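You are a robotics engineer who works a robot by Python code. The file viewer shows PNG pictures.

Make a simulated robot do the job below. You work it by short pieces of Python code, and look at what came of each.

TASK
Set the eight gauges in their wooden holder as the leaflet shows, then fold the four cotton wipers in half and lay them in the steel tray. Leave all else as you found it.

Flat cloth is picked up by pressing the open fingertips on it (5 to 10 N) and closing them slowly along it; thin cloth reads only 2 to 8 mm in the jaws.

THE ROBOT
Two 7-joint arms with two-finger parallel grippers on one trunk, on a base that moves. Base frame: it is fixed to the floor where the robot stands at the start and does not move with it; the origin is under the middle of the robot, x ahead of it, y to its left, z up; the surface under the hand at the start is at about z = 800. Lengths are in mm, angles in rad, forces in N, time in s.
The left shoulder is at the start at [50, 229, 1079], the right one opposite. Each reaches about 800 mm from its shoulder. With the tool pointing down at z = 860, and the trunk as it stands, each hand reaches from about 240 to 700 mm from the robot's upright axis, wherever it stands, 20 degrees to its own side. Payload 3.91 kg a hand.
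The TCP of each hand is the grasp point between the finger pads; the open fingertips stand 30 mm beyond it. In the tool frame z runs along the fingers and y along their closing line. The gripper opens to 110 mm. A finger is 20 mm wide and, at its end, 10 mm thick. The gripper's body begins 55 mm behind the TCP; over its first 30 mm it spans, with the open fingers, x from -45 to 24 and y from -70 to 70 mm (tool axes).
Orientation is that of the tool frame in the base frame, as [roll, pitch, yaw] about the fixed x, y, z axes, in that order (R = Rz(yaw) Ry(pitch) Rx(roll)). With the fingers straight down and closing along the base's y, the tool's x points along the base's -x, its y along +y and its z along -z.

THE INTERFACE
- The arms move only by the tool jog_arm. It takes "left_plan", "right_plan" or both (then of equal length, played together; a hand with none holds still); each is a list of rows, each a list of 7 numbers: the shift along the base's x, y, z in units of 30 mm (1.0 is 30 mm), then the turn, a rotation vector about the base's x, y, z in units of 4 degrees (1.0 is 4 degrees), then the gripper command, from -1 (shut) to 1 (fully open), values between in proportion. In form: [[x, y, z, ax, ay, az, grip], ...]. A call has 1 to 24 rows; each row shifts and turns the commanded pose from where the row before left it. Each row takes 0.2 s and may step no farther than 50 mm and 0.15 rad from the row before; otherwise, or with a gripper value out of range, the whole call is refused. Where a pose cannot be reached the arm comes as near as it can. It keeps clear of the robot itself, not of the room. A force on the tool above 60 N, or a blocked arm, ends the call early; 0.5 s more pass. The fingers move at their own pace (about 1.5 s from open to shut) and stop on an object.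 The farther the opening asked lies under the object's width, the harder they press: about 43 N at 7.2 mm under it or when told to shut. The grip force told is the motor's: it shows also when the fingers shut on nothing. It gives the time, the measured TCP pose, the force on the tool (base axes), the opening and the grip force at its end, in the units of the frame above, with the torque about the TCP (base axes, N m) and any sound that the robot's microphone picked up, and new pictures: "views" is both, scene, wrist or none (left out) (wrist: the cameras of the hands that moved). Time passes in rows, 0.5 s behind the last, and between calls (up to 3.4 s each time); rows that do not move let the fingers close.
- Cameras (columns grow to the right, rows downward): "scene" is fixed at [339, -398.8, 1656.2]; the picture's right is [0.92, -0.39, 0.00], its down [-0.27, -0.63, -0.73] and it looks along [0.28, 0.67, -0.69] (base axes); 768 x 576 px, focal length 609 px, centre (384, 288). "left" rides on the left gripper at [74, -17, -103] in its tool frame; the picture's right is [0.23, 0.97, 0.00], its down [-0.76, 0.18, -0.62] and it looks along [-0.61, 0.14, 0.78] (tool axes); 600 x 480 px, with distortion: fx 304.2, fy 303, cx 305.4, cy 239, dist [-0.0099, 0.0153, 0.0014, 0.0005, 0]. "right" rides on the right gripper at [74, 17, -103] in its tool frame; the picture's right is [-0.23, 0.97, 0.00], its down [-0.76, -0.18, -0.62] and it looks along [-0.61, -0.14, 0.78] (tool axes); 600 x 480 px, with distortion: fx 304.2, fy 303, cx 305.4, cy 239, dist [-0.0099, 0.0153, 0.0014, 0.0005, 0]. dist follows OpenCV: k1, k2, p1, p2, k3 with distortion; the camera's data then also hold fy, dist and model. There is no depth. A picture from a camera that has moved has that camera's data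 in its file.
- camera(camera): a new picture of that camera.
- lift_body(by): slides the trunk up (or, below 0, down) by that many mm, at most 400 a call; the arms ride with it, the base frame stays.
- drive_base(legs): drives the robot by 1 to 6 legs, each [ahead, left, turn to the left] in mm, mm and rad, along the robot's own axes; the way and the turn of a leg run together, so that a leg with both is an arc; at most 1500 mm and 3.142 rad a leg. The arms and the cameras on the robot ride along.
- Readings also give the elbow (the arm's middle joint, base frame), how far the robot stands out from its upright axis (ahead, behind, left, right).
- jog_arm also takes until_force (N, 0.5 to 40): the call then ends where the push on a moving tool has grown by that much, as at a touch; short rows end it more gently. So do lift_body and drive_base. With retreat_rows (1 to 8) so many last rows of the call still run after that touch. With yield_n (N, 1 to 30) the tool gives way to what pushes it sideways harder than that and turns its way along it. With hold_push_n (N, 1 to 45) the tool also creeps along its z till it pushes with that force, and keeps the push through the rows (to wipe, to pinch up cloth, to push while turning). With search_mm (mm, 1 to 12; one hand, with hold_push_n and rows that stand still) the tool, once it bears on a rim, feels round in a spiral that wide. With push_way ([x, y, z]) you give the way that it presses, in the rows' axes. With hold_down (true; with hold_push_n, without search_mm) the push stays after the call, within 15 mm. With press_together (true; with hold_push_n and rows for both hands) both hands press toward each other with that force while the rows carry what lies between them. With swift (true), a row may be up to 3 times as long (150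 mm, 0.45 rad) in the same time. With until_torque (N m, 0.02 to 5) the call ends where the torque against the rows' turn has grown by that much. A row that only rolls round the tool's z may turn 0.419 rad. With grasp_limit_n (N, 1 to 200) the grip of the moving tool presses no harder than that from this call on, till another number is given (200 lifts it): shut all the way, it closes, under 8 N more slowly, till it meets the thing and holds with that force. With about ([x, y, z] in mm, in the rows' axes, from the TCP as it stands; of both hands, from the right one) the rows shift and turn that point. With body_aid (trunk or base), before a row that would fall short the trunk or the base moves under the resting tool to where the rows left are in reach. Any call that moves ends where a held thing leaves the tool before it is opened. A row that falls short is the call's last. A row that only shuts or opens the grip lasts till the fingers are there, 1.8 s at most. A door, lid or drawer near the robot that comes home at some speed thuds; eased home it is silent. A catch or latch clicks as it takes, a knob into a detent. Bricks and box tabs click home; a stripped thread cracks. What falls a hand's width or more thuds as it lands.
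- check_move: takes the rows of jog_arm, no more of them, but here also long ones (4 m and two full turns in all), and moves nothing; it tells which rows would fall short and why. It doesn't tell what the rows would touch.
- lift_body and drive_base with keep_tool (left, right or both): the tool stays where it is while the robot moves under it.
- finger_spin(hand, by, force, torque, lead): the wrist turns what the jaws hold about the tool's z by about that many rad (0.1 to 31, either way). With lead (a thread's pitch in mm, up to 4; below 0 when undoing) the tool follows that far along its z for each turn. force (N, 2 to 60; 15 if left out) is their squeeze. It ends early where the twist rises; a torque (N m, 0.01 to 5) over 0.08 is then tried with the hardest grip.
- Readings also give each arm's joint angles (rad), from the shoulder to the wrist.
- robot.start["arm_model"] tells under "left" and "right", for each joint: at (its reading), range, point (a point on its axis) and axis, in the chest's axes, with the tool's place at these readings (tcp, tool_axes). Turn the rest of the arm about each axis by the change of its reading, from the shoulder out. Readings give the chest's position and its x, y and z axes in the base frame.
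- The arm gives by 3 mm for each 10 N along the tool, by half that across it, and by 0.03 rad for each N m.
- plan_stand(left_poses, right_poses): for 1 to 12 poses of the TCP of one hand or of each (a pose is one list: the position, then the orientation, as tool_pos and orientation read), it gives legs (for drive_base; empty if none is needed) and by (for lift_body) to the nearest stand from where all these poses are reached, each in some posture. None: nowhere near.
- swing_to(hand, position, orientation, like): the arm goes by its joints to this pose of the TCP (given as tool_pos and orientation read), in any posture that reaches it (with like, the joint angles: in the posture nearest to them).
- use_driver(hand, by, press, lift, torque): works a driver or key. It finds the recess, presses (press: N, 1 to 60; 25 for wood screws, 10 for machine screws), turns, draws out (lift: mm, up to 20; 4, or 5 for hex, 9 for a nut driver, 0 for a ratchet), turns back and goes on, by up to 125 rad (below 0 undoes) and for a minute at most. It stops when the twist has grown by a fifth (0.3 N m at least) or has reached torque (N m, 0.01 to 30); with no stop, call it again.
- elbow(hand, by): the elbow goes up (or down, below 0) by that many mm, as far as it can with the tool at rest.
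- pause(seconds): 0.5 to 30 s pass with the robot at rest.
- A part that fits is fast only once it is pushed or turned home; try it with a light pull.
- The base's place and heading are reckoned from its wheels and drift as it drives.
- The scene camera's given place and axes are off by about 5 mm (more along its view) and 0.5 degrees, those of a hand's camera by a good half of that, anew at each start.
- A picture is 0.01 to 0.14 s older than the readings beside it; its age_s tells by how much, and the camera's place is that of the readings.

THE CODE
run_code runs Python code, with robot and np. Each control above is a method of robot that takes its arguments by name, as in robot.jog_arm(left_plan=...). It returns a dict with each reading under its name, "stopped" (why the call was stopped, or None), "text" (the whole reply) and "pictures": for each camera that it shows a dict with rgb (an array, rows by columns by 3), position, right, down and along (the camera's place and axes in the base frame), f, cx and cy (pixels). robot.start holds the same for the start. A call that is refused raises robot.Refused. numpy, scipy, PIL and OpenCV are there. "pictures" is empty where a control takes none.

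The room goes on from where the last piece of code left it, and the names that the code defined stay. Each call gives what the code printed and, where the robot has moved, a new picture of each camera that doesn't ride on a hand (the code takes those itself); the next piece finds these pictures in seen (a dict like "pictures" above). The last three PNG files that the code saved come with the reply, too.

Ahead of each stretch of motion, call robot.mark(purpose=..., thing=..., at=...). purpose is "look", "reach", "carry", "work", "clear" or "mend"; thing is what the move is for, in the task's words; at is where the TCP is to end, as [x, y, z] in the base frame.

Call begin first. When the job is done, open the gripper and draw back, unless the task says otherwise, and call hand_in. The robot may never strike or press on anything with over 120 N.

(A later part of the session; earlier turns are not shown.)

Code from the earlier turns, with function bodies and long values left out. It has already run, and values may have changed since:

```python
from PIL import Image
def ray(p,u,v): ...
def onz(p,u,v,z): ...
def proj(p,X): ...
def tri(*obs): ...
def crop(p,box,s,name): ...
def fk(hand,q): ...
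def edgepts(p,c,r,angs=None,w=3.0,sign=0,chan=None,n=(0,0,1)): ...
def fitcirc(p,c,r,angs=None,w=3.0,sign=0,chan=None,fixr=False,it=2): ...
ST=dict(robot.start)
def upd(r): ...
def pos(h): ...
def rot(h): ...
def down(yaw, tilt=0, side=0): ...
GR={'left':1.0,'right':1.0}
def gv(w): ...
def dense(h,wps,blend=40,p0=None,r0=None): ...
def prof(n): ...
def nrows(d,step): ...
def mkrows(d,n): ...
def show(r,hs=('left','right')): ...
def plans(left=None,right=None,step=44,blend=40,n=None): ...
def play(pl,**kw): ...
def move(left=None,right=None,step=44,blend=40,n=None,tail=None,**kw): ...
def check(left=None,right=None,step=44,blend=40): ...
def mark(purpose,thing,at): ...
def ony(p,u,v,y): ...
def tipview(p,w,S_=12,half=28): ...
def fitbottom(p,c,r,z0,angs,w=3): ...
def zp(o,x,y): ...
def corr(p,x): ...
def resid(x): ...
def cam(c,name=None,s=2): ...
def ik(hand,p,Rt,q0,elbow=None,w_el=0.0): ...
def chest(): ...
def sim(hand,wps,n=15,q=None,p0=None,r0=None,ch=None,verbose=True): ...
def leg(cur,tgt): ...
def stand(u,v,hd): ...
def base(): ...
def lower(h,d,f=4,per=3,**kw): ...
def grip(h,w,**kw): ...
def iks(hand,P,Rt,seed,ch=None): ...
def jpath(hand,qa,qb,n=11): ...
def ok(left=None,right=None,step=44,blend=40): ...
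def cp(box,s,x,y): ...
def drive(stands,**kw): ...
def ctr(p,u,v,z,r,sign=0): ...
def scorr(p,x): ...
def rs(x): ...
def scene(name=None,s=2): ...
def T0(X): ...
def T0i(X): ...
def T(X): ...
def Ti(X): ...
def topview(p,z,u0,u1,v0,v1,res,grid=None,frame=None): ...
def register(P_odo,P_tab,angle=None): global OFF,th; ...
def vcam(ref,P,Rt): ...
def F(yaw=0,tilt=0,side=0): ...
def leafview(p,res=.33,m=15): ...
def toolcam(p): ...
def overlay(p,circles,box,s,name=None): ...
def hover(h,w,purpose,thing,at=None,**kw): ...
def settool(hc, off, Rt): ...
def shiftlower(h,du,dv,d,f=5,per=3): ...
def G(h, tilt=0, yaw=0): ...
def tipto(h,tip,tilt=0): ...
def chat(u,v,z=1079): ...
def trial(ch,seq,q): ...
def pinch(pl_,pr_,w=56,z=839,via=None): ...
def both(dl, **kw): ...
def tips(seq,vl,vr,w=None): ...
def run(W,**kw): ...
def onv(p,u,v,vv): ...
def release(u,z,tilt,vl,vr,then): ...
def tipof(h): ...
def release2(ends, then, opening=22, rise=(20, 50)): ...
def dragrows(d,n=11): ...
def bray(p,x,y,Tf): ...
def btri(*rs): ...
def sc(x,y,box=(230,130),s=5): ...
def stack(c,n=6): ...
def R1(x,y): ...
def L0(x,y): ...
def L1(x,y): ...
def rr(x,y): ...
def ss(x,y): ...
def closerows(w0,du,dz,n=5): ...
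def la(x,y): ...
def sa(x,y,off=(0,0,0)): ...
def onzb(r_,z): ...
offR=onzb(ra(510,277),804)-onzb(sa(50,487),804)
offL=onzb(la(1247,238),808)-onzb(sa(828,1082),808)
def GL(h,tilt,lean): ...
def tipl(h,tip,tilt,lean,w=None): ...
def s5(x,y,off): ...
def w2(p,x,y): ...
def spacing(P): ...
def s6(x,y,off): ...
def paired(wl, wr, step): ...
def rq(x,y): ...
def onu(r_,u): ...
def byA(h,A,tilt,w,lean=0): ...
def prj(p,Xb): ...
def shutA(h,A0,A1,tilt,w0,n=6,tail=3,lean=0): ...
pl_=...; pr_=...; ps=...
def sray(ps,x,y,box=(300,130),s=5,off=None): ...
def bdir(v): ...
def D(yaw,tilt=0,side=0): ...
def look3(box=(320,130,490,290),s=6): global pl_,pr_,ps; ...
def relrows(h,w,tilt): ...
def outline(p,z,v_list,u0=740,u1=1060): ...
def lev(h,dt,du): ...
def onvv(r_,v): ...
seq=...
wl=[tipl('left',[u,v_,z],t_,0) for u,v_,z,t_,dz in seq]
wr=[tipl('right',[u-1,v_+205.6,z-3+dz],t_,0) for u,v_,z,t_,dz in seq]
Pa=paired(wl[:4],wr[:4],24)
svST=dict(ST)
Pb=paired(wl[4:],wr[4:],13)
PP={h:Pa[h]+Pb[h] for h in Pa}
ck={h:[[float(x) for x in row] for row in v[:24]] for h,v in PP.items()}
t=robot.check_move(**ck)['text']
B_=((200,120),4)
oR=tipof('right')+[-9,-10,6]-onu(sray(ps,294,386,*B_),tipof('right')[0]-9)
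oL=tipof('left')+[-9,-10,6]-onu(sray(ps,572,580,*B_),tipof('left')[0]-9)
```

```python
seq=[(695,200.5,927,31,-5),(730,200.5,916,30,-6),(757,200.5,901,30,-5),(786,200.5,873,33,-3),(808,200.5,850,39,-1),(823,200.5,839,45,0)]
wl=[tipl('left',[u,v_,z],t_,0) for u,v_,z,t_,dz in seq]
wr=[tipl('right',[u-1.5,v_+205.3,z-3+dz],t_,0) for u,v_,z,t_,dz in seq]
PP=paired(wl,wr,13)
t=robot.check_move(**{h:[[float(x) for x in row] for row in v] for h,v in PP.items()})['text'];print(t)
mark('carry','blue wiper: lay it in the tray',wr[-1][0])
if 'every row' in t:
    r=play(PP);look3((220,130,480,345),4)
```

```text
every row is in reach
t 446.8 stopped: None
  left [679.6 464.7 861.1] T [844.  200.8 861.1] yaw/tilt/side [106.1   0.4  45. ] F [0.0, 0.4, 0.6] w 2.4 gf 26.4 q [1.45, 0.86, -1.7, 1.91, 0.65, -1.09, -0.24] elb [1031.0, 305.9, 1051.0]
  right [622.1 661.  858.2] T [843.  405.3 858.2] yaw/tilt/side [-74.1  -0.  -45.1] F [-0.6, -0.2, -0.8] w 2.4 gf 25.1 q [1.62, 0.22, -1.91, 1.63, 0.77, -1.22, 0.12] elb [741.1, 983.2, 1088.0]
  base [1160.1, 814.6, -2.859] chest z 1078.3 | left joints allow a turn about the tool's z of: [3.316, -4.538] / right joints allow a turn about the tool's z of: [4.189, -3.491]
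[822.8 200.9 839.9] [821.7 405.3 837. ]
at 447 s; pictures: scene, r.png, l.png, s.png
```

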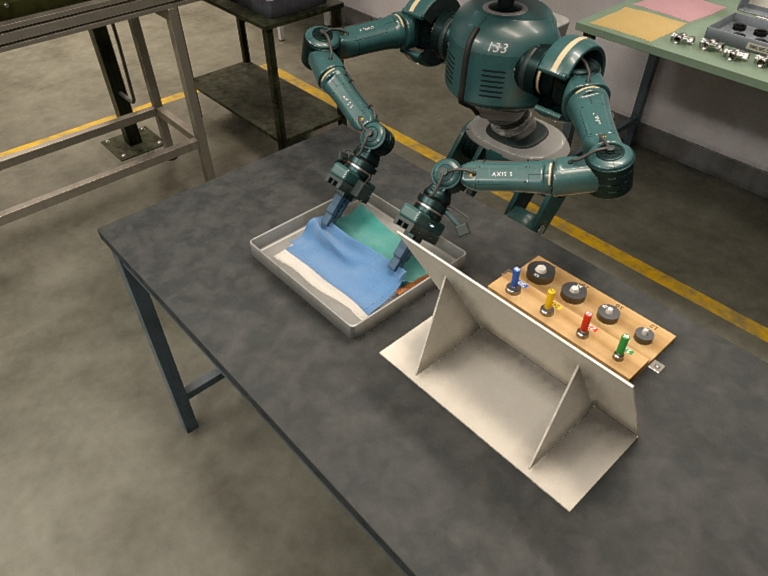

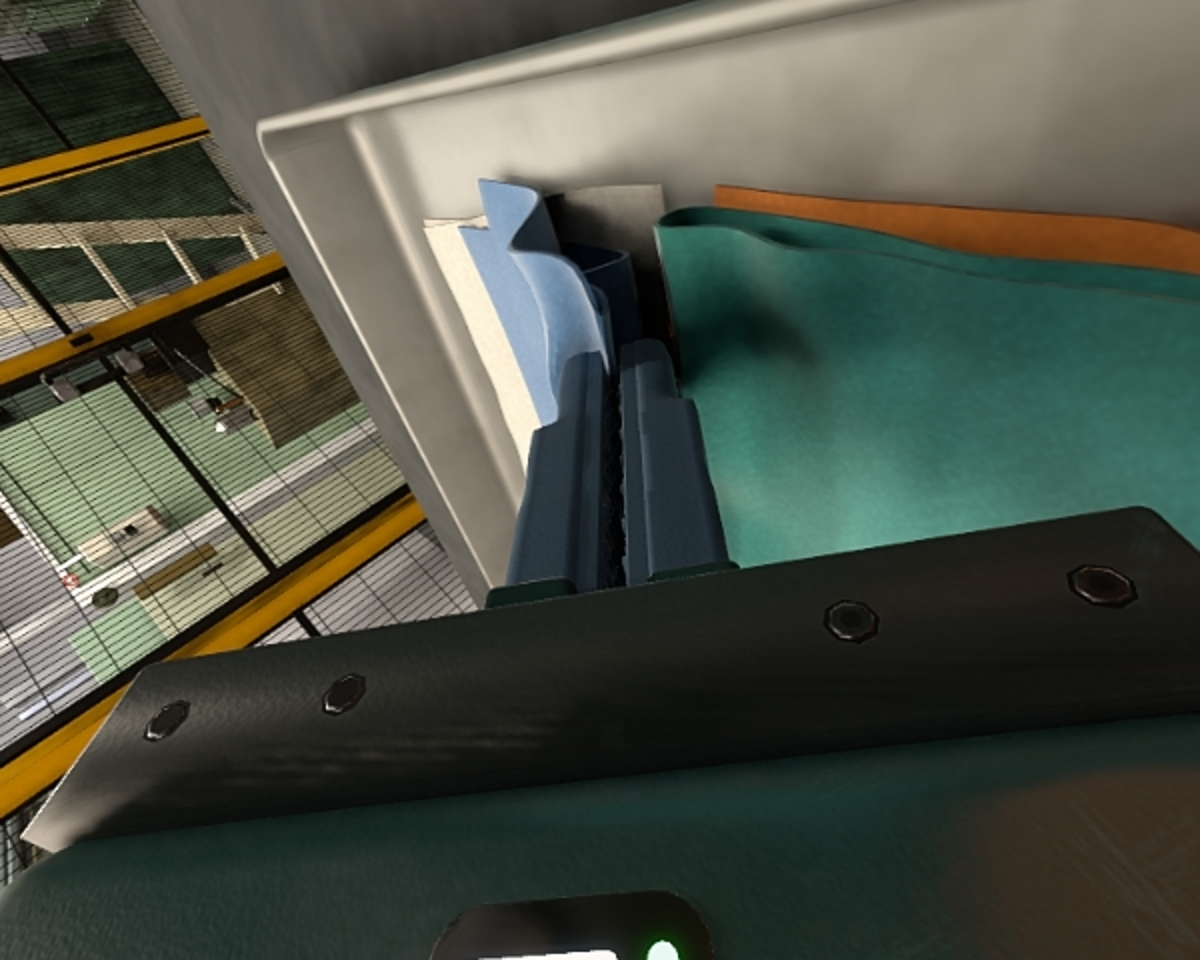

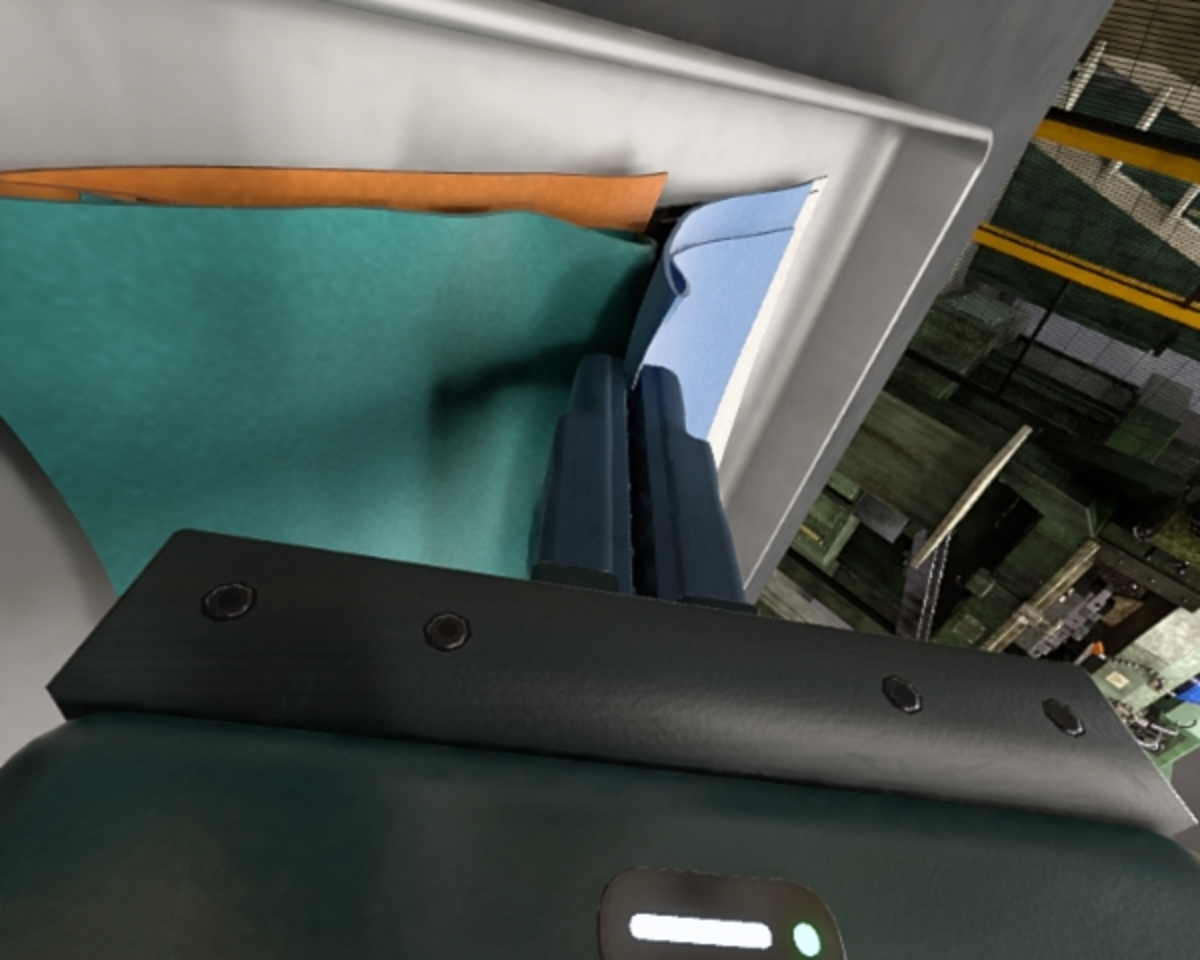

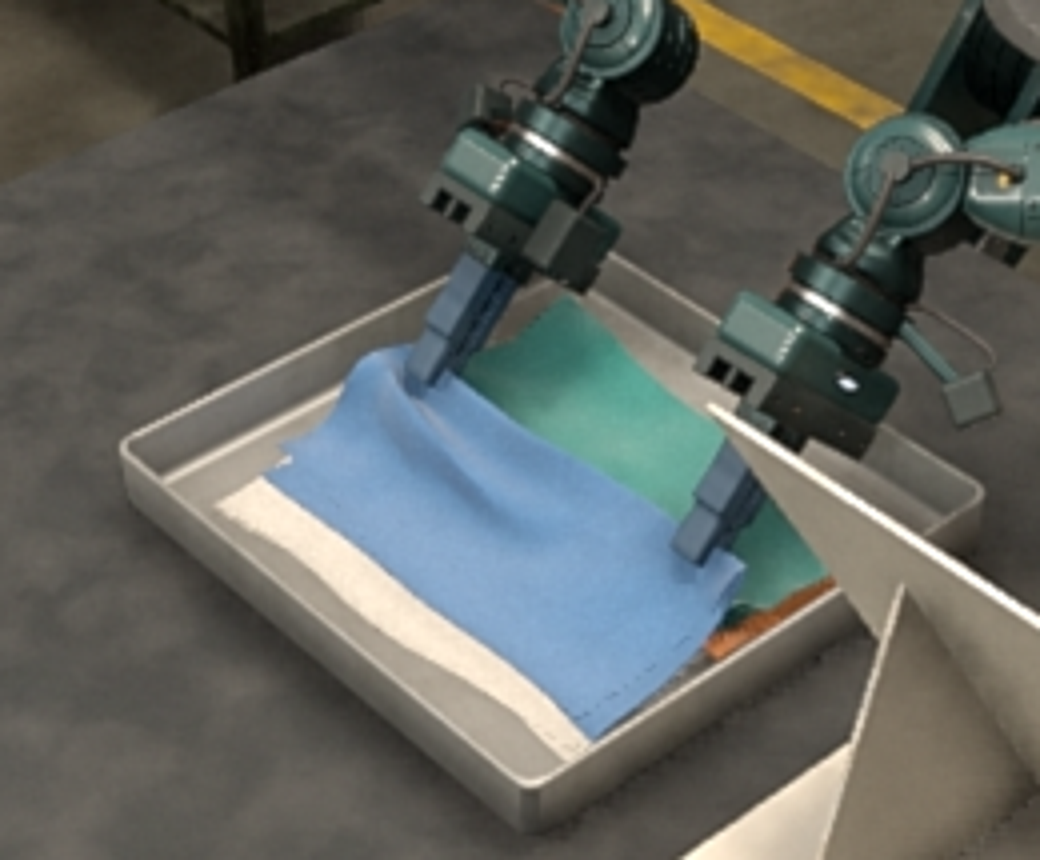

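```python
print('R top',onzb(w2(pr_,479,179),812).round(0),'R bottom',onzb(w2(pr_,459,227),810).round(0),'white',onzb(w2(pr_,424,224),808).round(0))
print('L bottom',onzb(w2(pl_,812,183),812).round(0),'L top',onzb(w2(pl_,793,229),813).round(0))
B_=((220,130),4)
print(btri(sray(ps,280,445,*B_,oR),w2(pr_,479,179)),btri(sray(ps,262,474,*B_,oR),w2(pr_,459,227)))
print('arch',btri(sray(ps,352,372,*B_,oR),w2(pr_,510,247)))
a=Image.fromarray(pr_['rgb']).crop((200,70,380,250)).resize((1080,1080),Image.BICUBIC).point(lambda x:int(255*(x/255)**0.6));a.save('z.png')
```

```text
R top [751. 445. 812.] R bottom [725. 430. 810.] white [696. 429. 808.]
L bottom [716. 160. 812.] L top [718. 175. 813.]
(array([744.1, 444.9, 808.7]), [1.1, 1.1]) (array([721.5, 429.9, 809.2]), [1.4, 1.4])
arch (array([793.3, 438.7, 837.1]), [2.1, 2.1])
at 447 s; pictures: z.png
```

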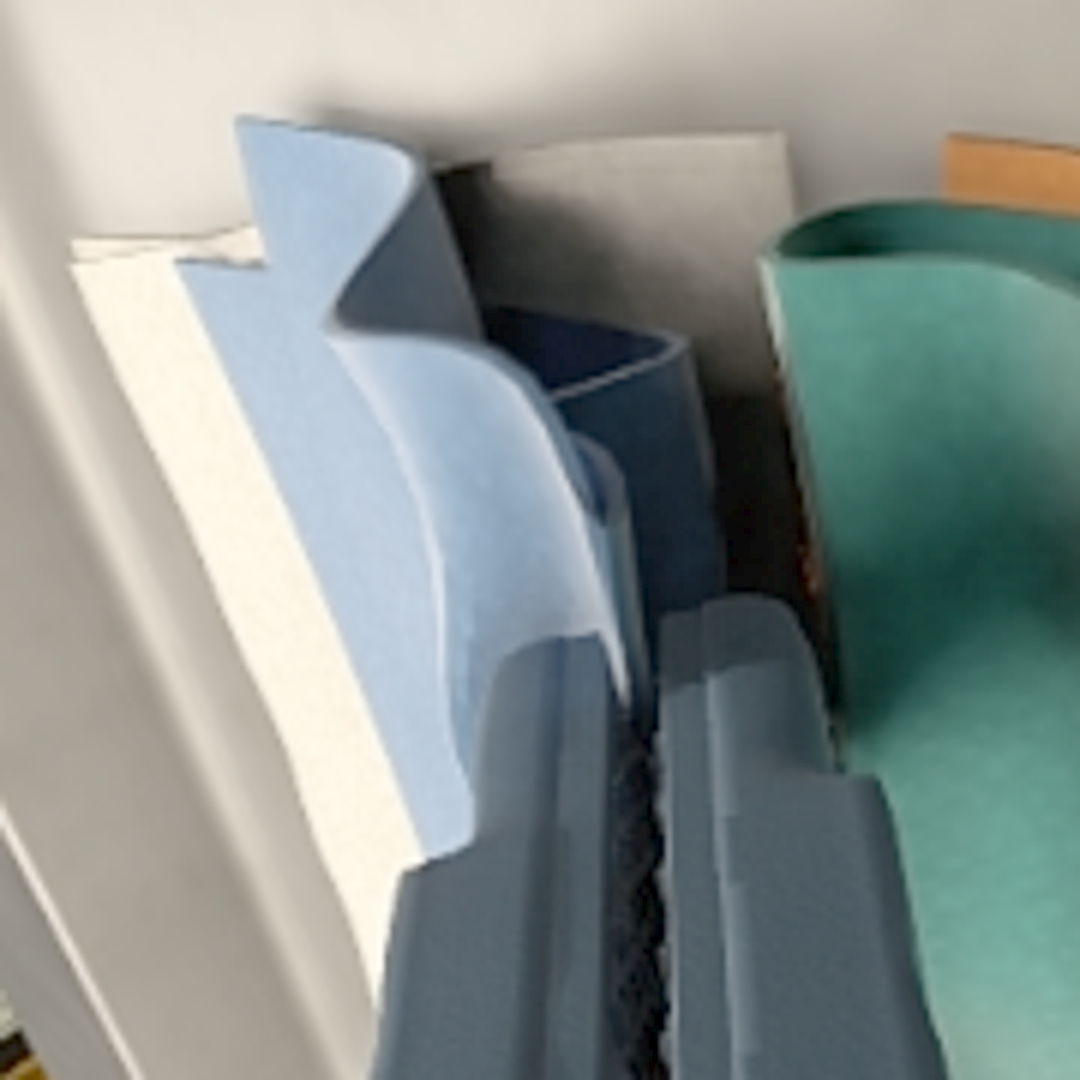

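```python
PP={};DD={}
sv=dict(GR)
for h,v_,vt in(('left',201,200),('right',405.3,404)):
    rows,dq=relrows(h,26,45);tp=tipof(h)+bdir(dq)
    GR[h]=gv(26)
    W_=[tipl(h,[tp[0]+14,v_,tp[2]+11],45,0,26),tipl(h,[tp[0]+32,v_,tp[2]+28],43,0,26),tipl(h,[880,v_,915],28,0,50),tipl(h,[915,vt,965],14,0,80)]
    DD[h]=dense(h,W_,15,pos(h)+dq,rot(h));PP[h+'_plan']=rows+[[0]*6+[gv(26)]]
GR.update(sv)
n=max(nrows(d_,20) for d_ in DD.values())
for h in DD: PP[h+'_plan']+=mkrows(DD[h],n)
print(len(PP['left_plan']))
t=robot.check_move(**{h:[[float(x) for x in row] for row in v] for h,v in PP.items()})['text'];print(t)
mark('clear','blue wiper',W_[-1][0])
if 'every row' in t:
    r=play(PP);look3((240,150,480,345),4.5)
```

```text
17
every row is in reach
t 451.1 stopped: None
  left [755.1 485.6 993.1] T [922.3 200.  993.1] yaw/tilt/side [105.6  -0.3  13.7] F [0.1, 0.1, 0.2] w 81.0 gf 0.1 q [1.78, 0.84, -1.52, 1.85, 1.56, -1.61, -0.57] elb [1027.9, 311.0, 1126.0]
  right [698.8 681.5 993.1] T [922.3 403.8 993.1] yaw/tilt/side [-73.6   0.2 -13.7] F [-0.2, -0.1, -0.2] w 81.0 gf 0.0 q [1.83, 0.26, -1.57, 1.58, 1.59, -1.57, -0.26] elb [750.1, 994.2, 1155.1]
  base [1160.1, 814.6, -2.859] chest z 1077.6 | left joints allow a turn about the tool's z of: [2.443, -3.491] / right joints allow a turn about the tool's z of: [3.316, -2.618]
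[915.2 199.9 964. ] [915.2 403.7 964. ]
at 451 s; pictures: scene, r.png, l.png, s.png
```

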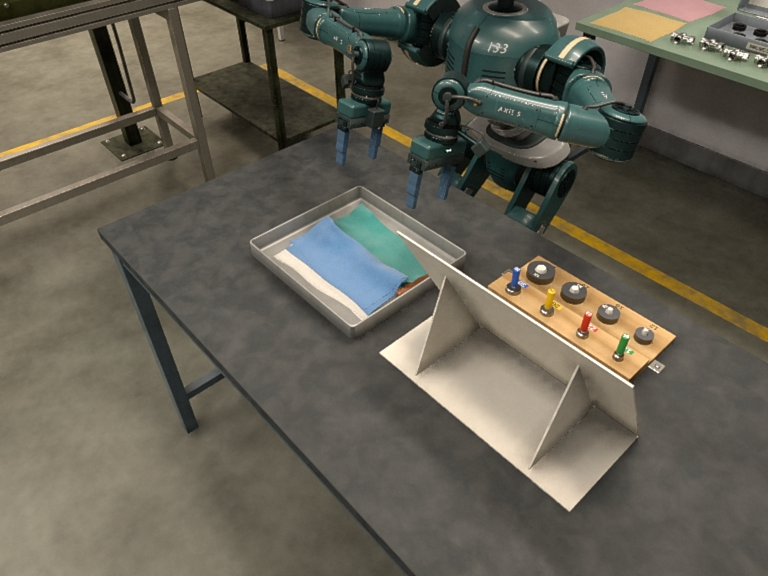

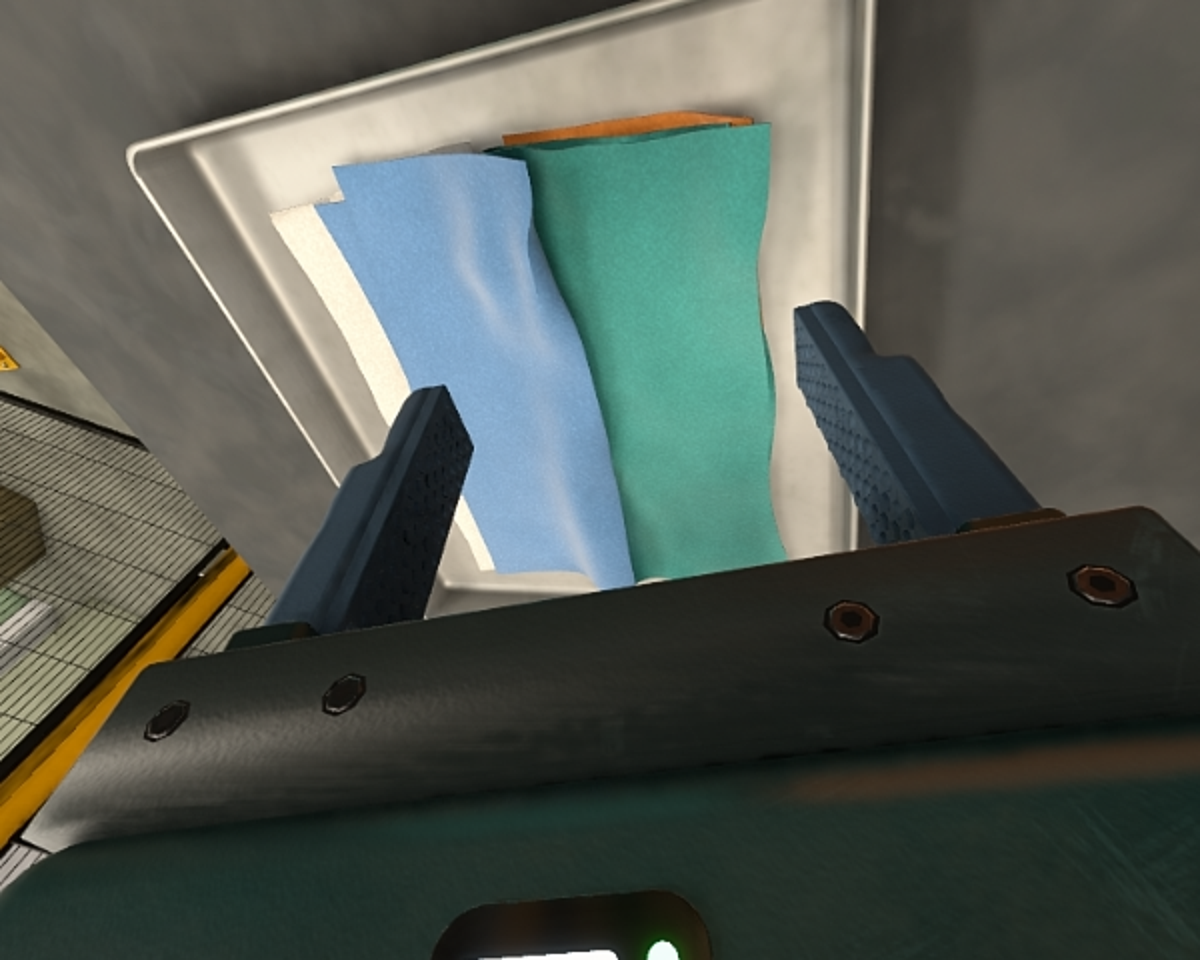

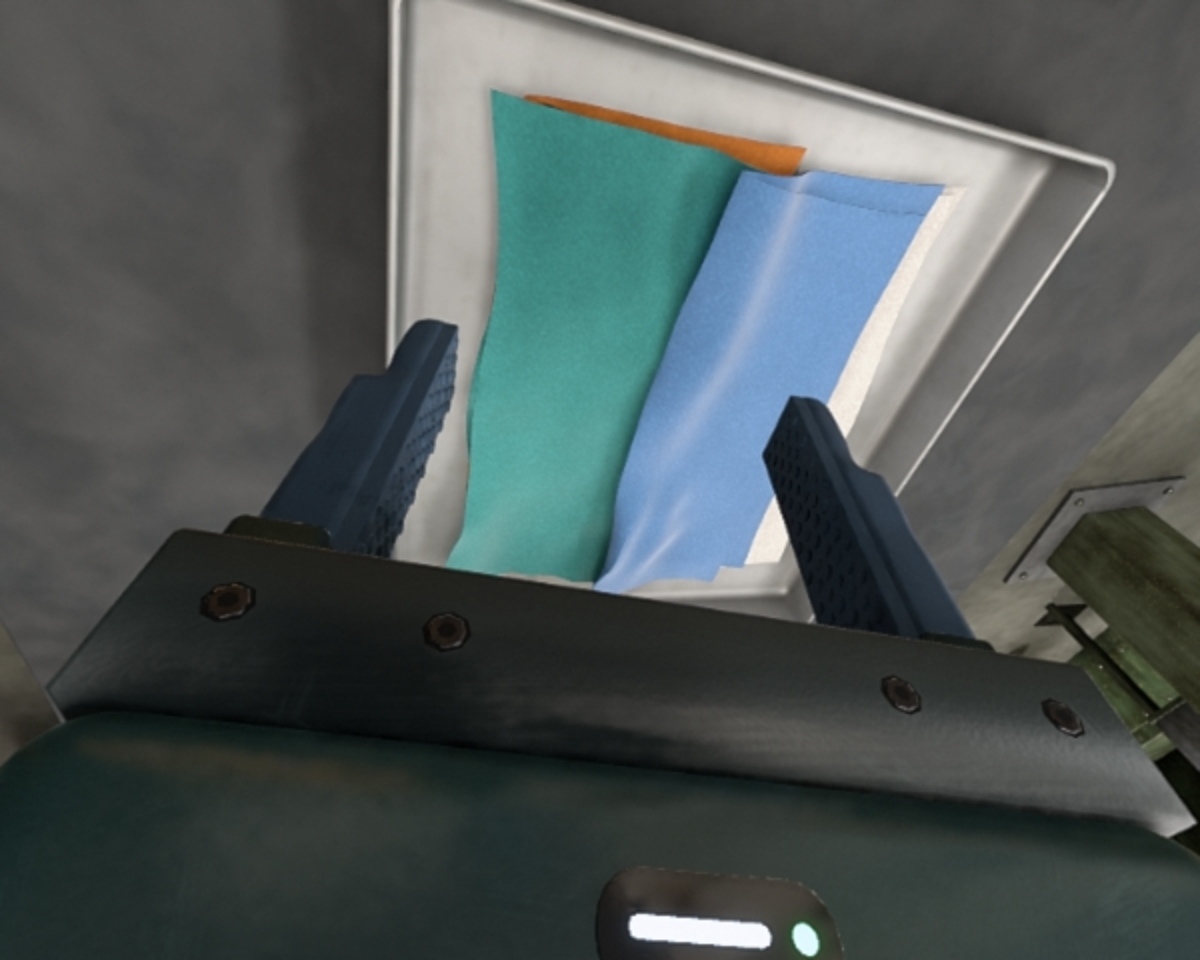

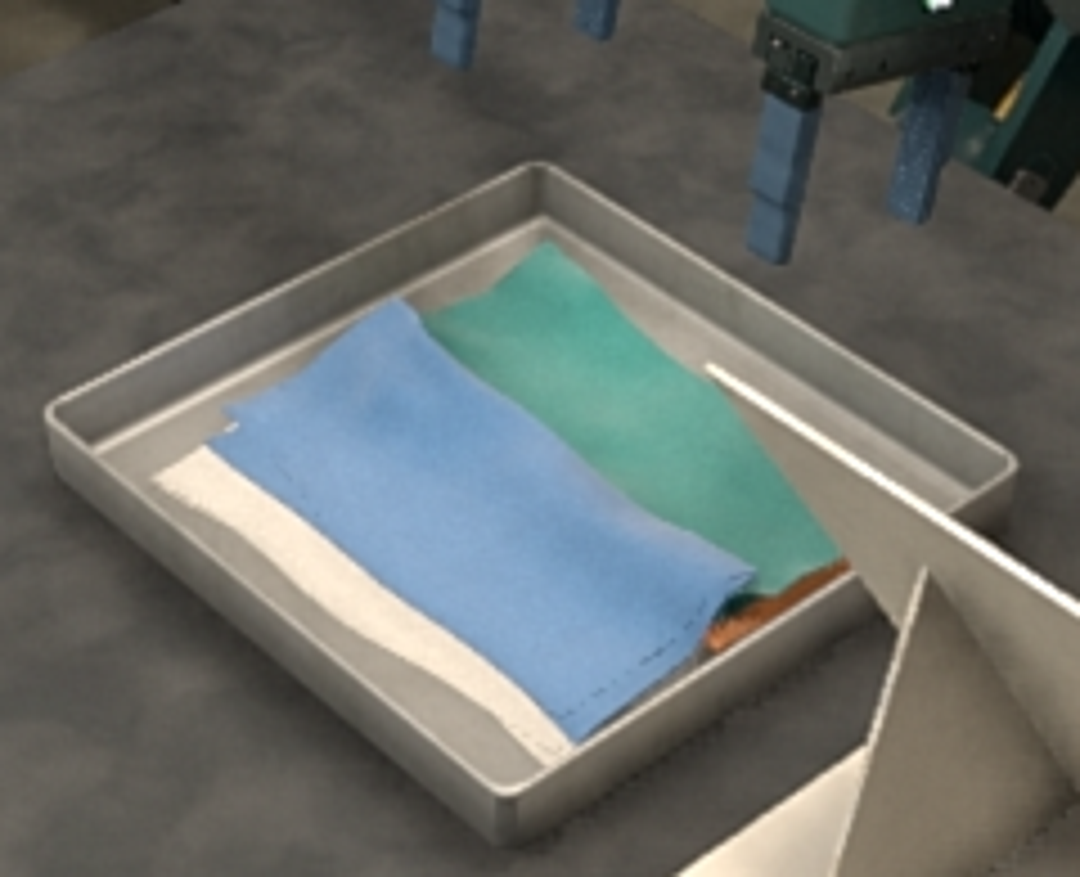

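```python
B_=((240,150),4.5)
print('blue R top',btri(w2(pr_,332,166),w2(pl_,713,581)),'R bottom',btri(w2(pr_,314,204),w2(pl_,744,567)))
print('blue R',onzb(w2(pr_,332,166),811).round(0),onzb(w2(pr_,314,204),810).round(0),'L',onzb(w2(pl_,945,185),812).round(0),onzb(w2(pl_,924,214),813).round(0))
print('fold R end',btri(w2(pr_,526,161),w2(pl_,594,588)),btri(w2(pr_,526,161),sray(ps,400,298,*B_,offR)),'fold L end',btri(w2(pl_,743,171),sray(ps,754,570,*B_,offL)))
ps=scene()
Image.fromarray(ps['rgb']).resize((1536,1152),Image.BICUBIC).save('s.png')
imgs=np.mean([cam('scene')['rgb'].astype(float) for _ in range(6)],0).round().astype(np.uint8)
Image.fromarray(imgs).crop((480,245,690,390)).resize((1260,870),Image.BICUBIC).save('g.png')
p0=robot.start['pictures']['scene']['rgb'];Image.fromarray(np.array(p0)).resize((1152,864),Image.BICUBIC).save('s0.png')
```

```text
blue R top (array([749. , 444.5, 818.3]), [1.8, 1.8]) R bottom (array([728. , 430.5, 817.3]), [2.1, 2.1])
blue R [746. 444. 811.] [725. 430. 810.] L [719. 160. 812.] [723. 174. 813.]
fold R end (array([848.2, 432.1, 831.4]), [2.3, 2.3]) (array([849.7, 433. , 831.3]), [1.1, 1.1]) fold L end (array([835.6, 169.7, 831.3]), [1.5, 1.5])
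at 451 s; pictures: s.png, g.png, s0.png
```

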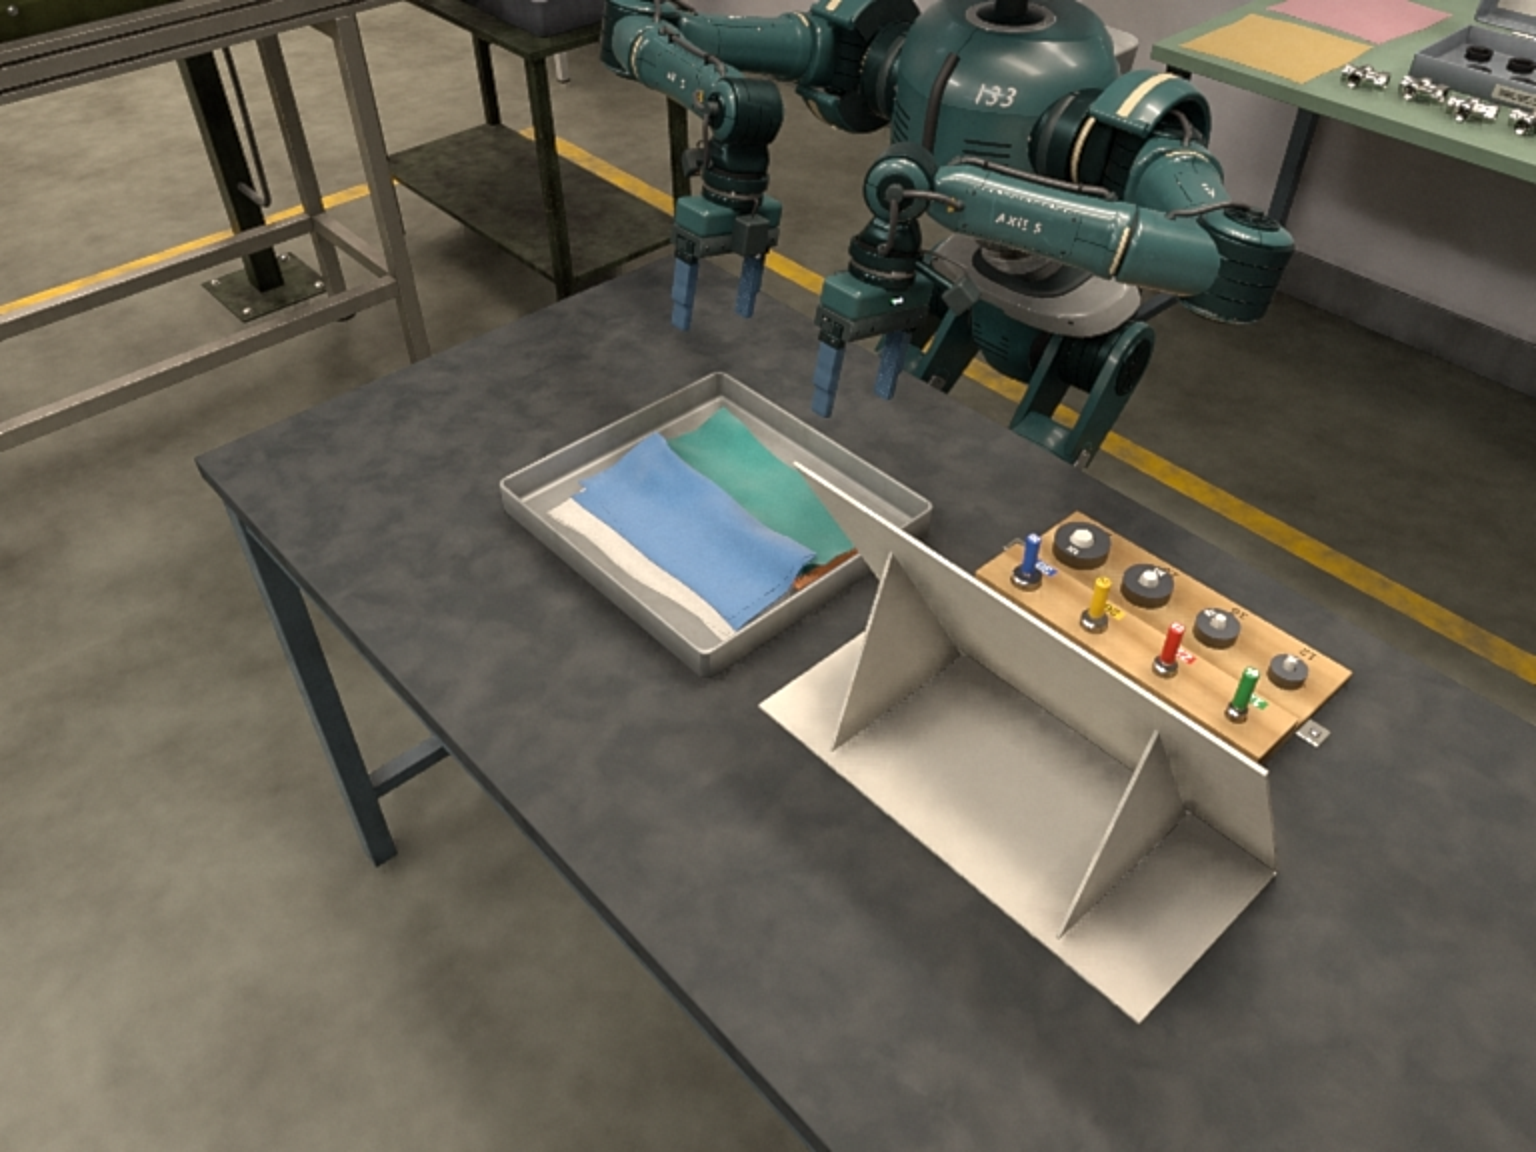

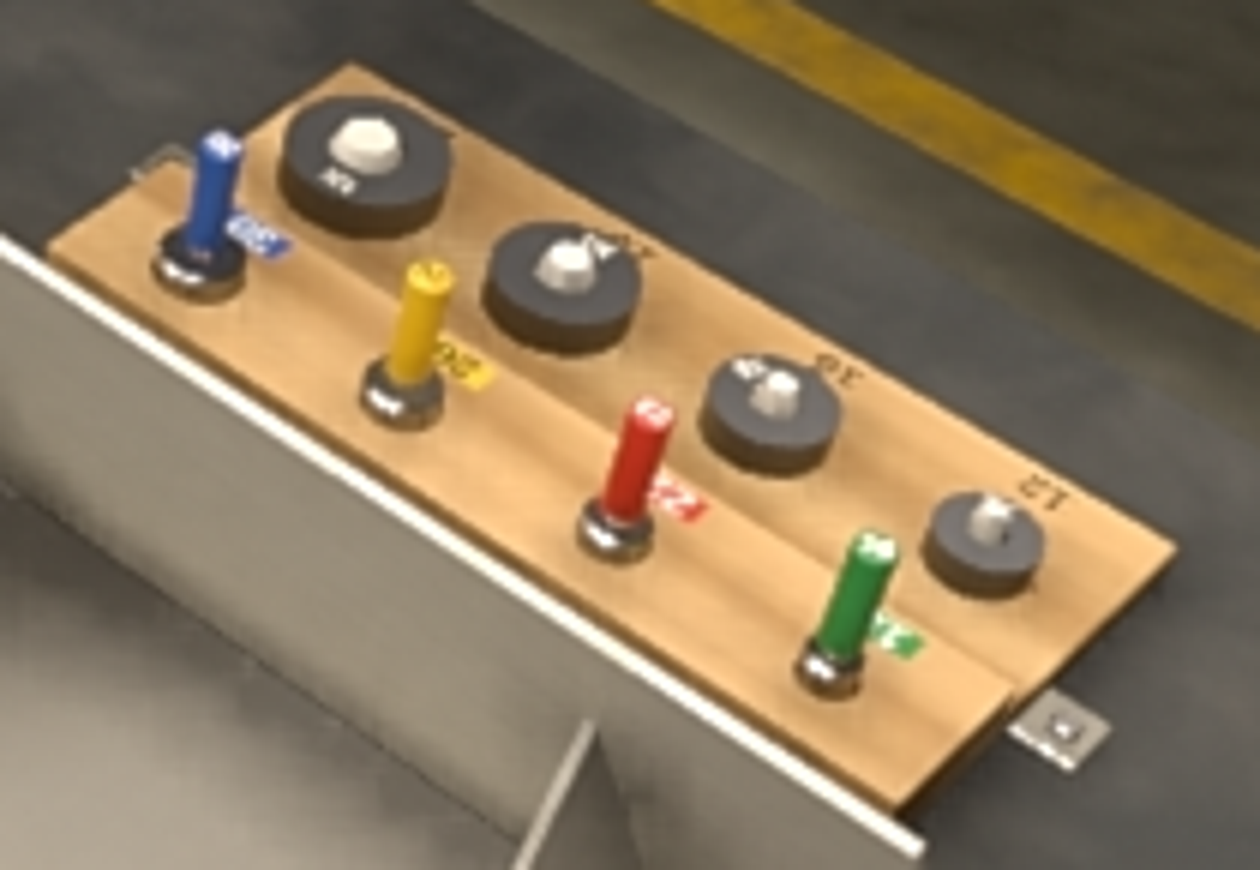

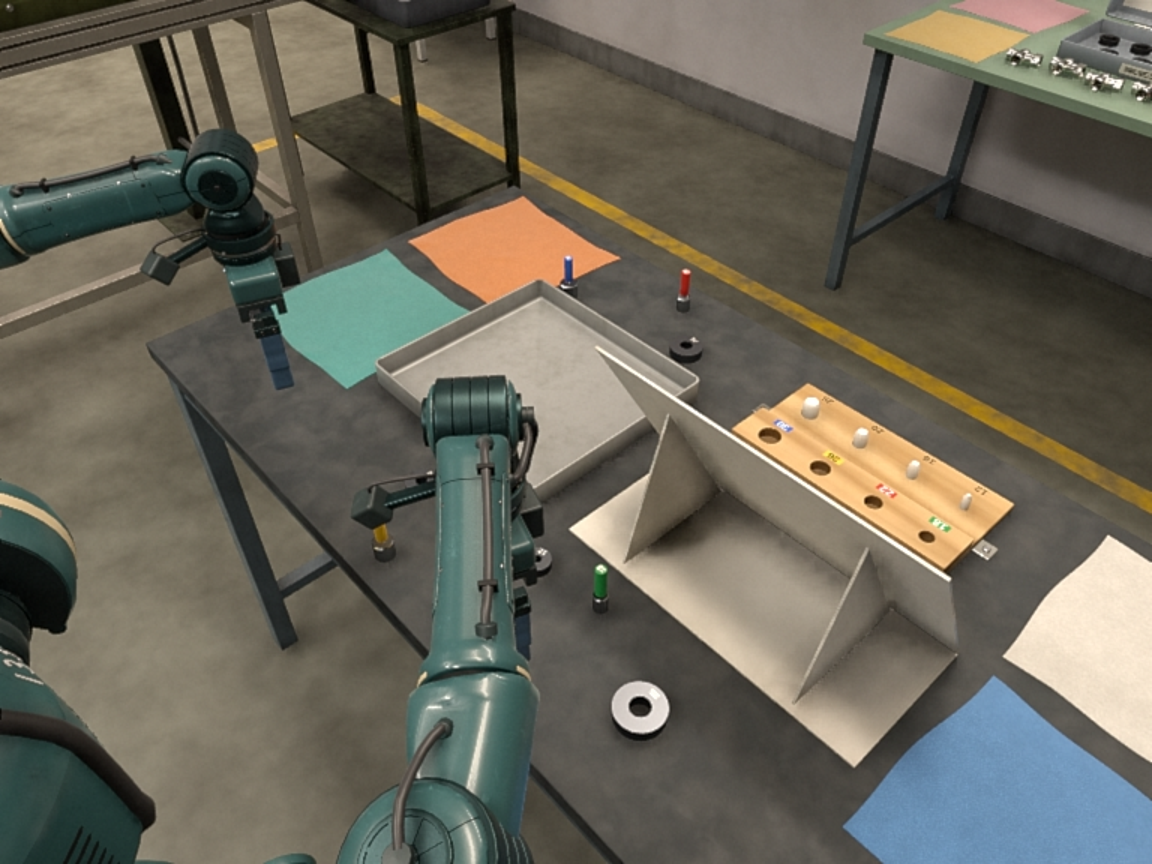

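Request:
hand_in()

```text
Handed in.
```

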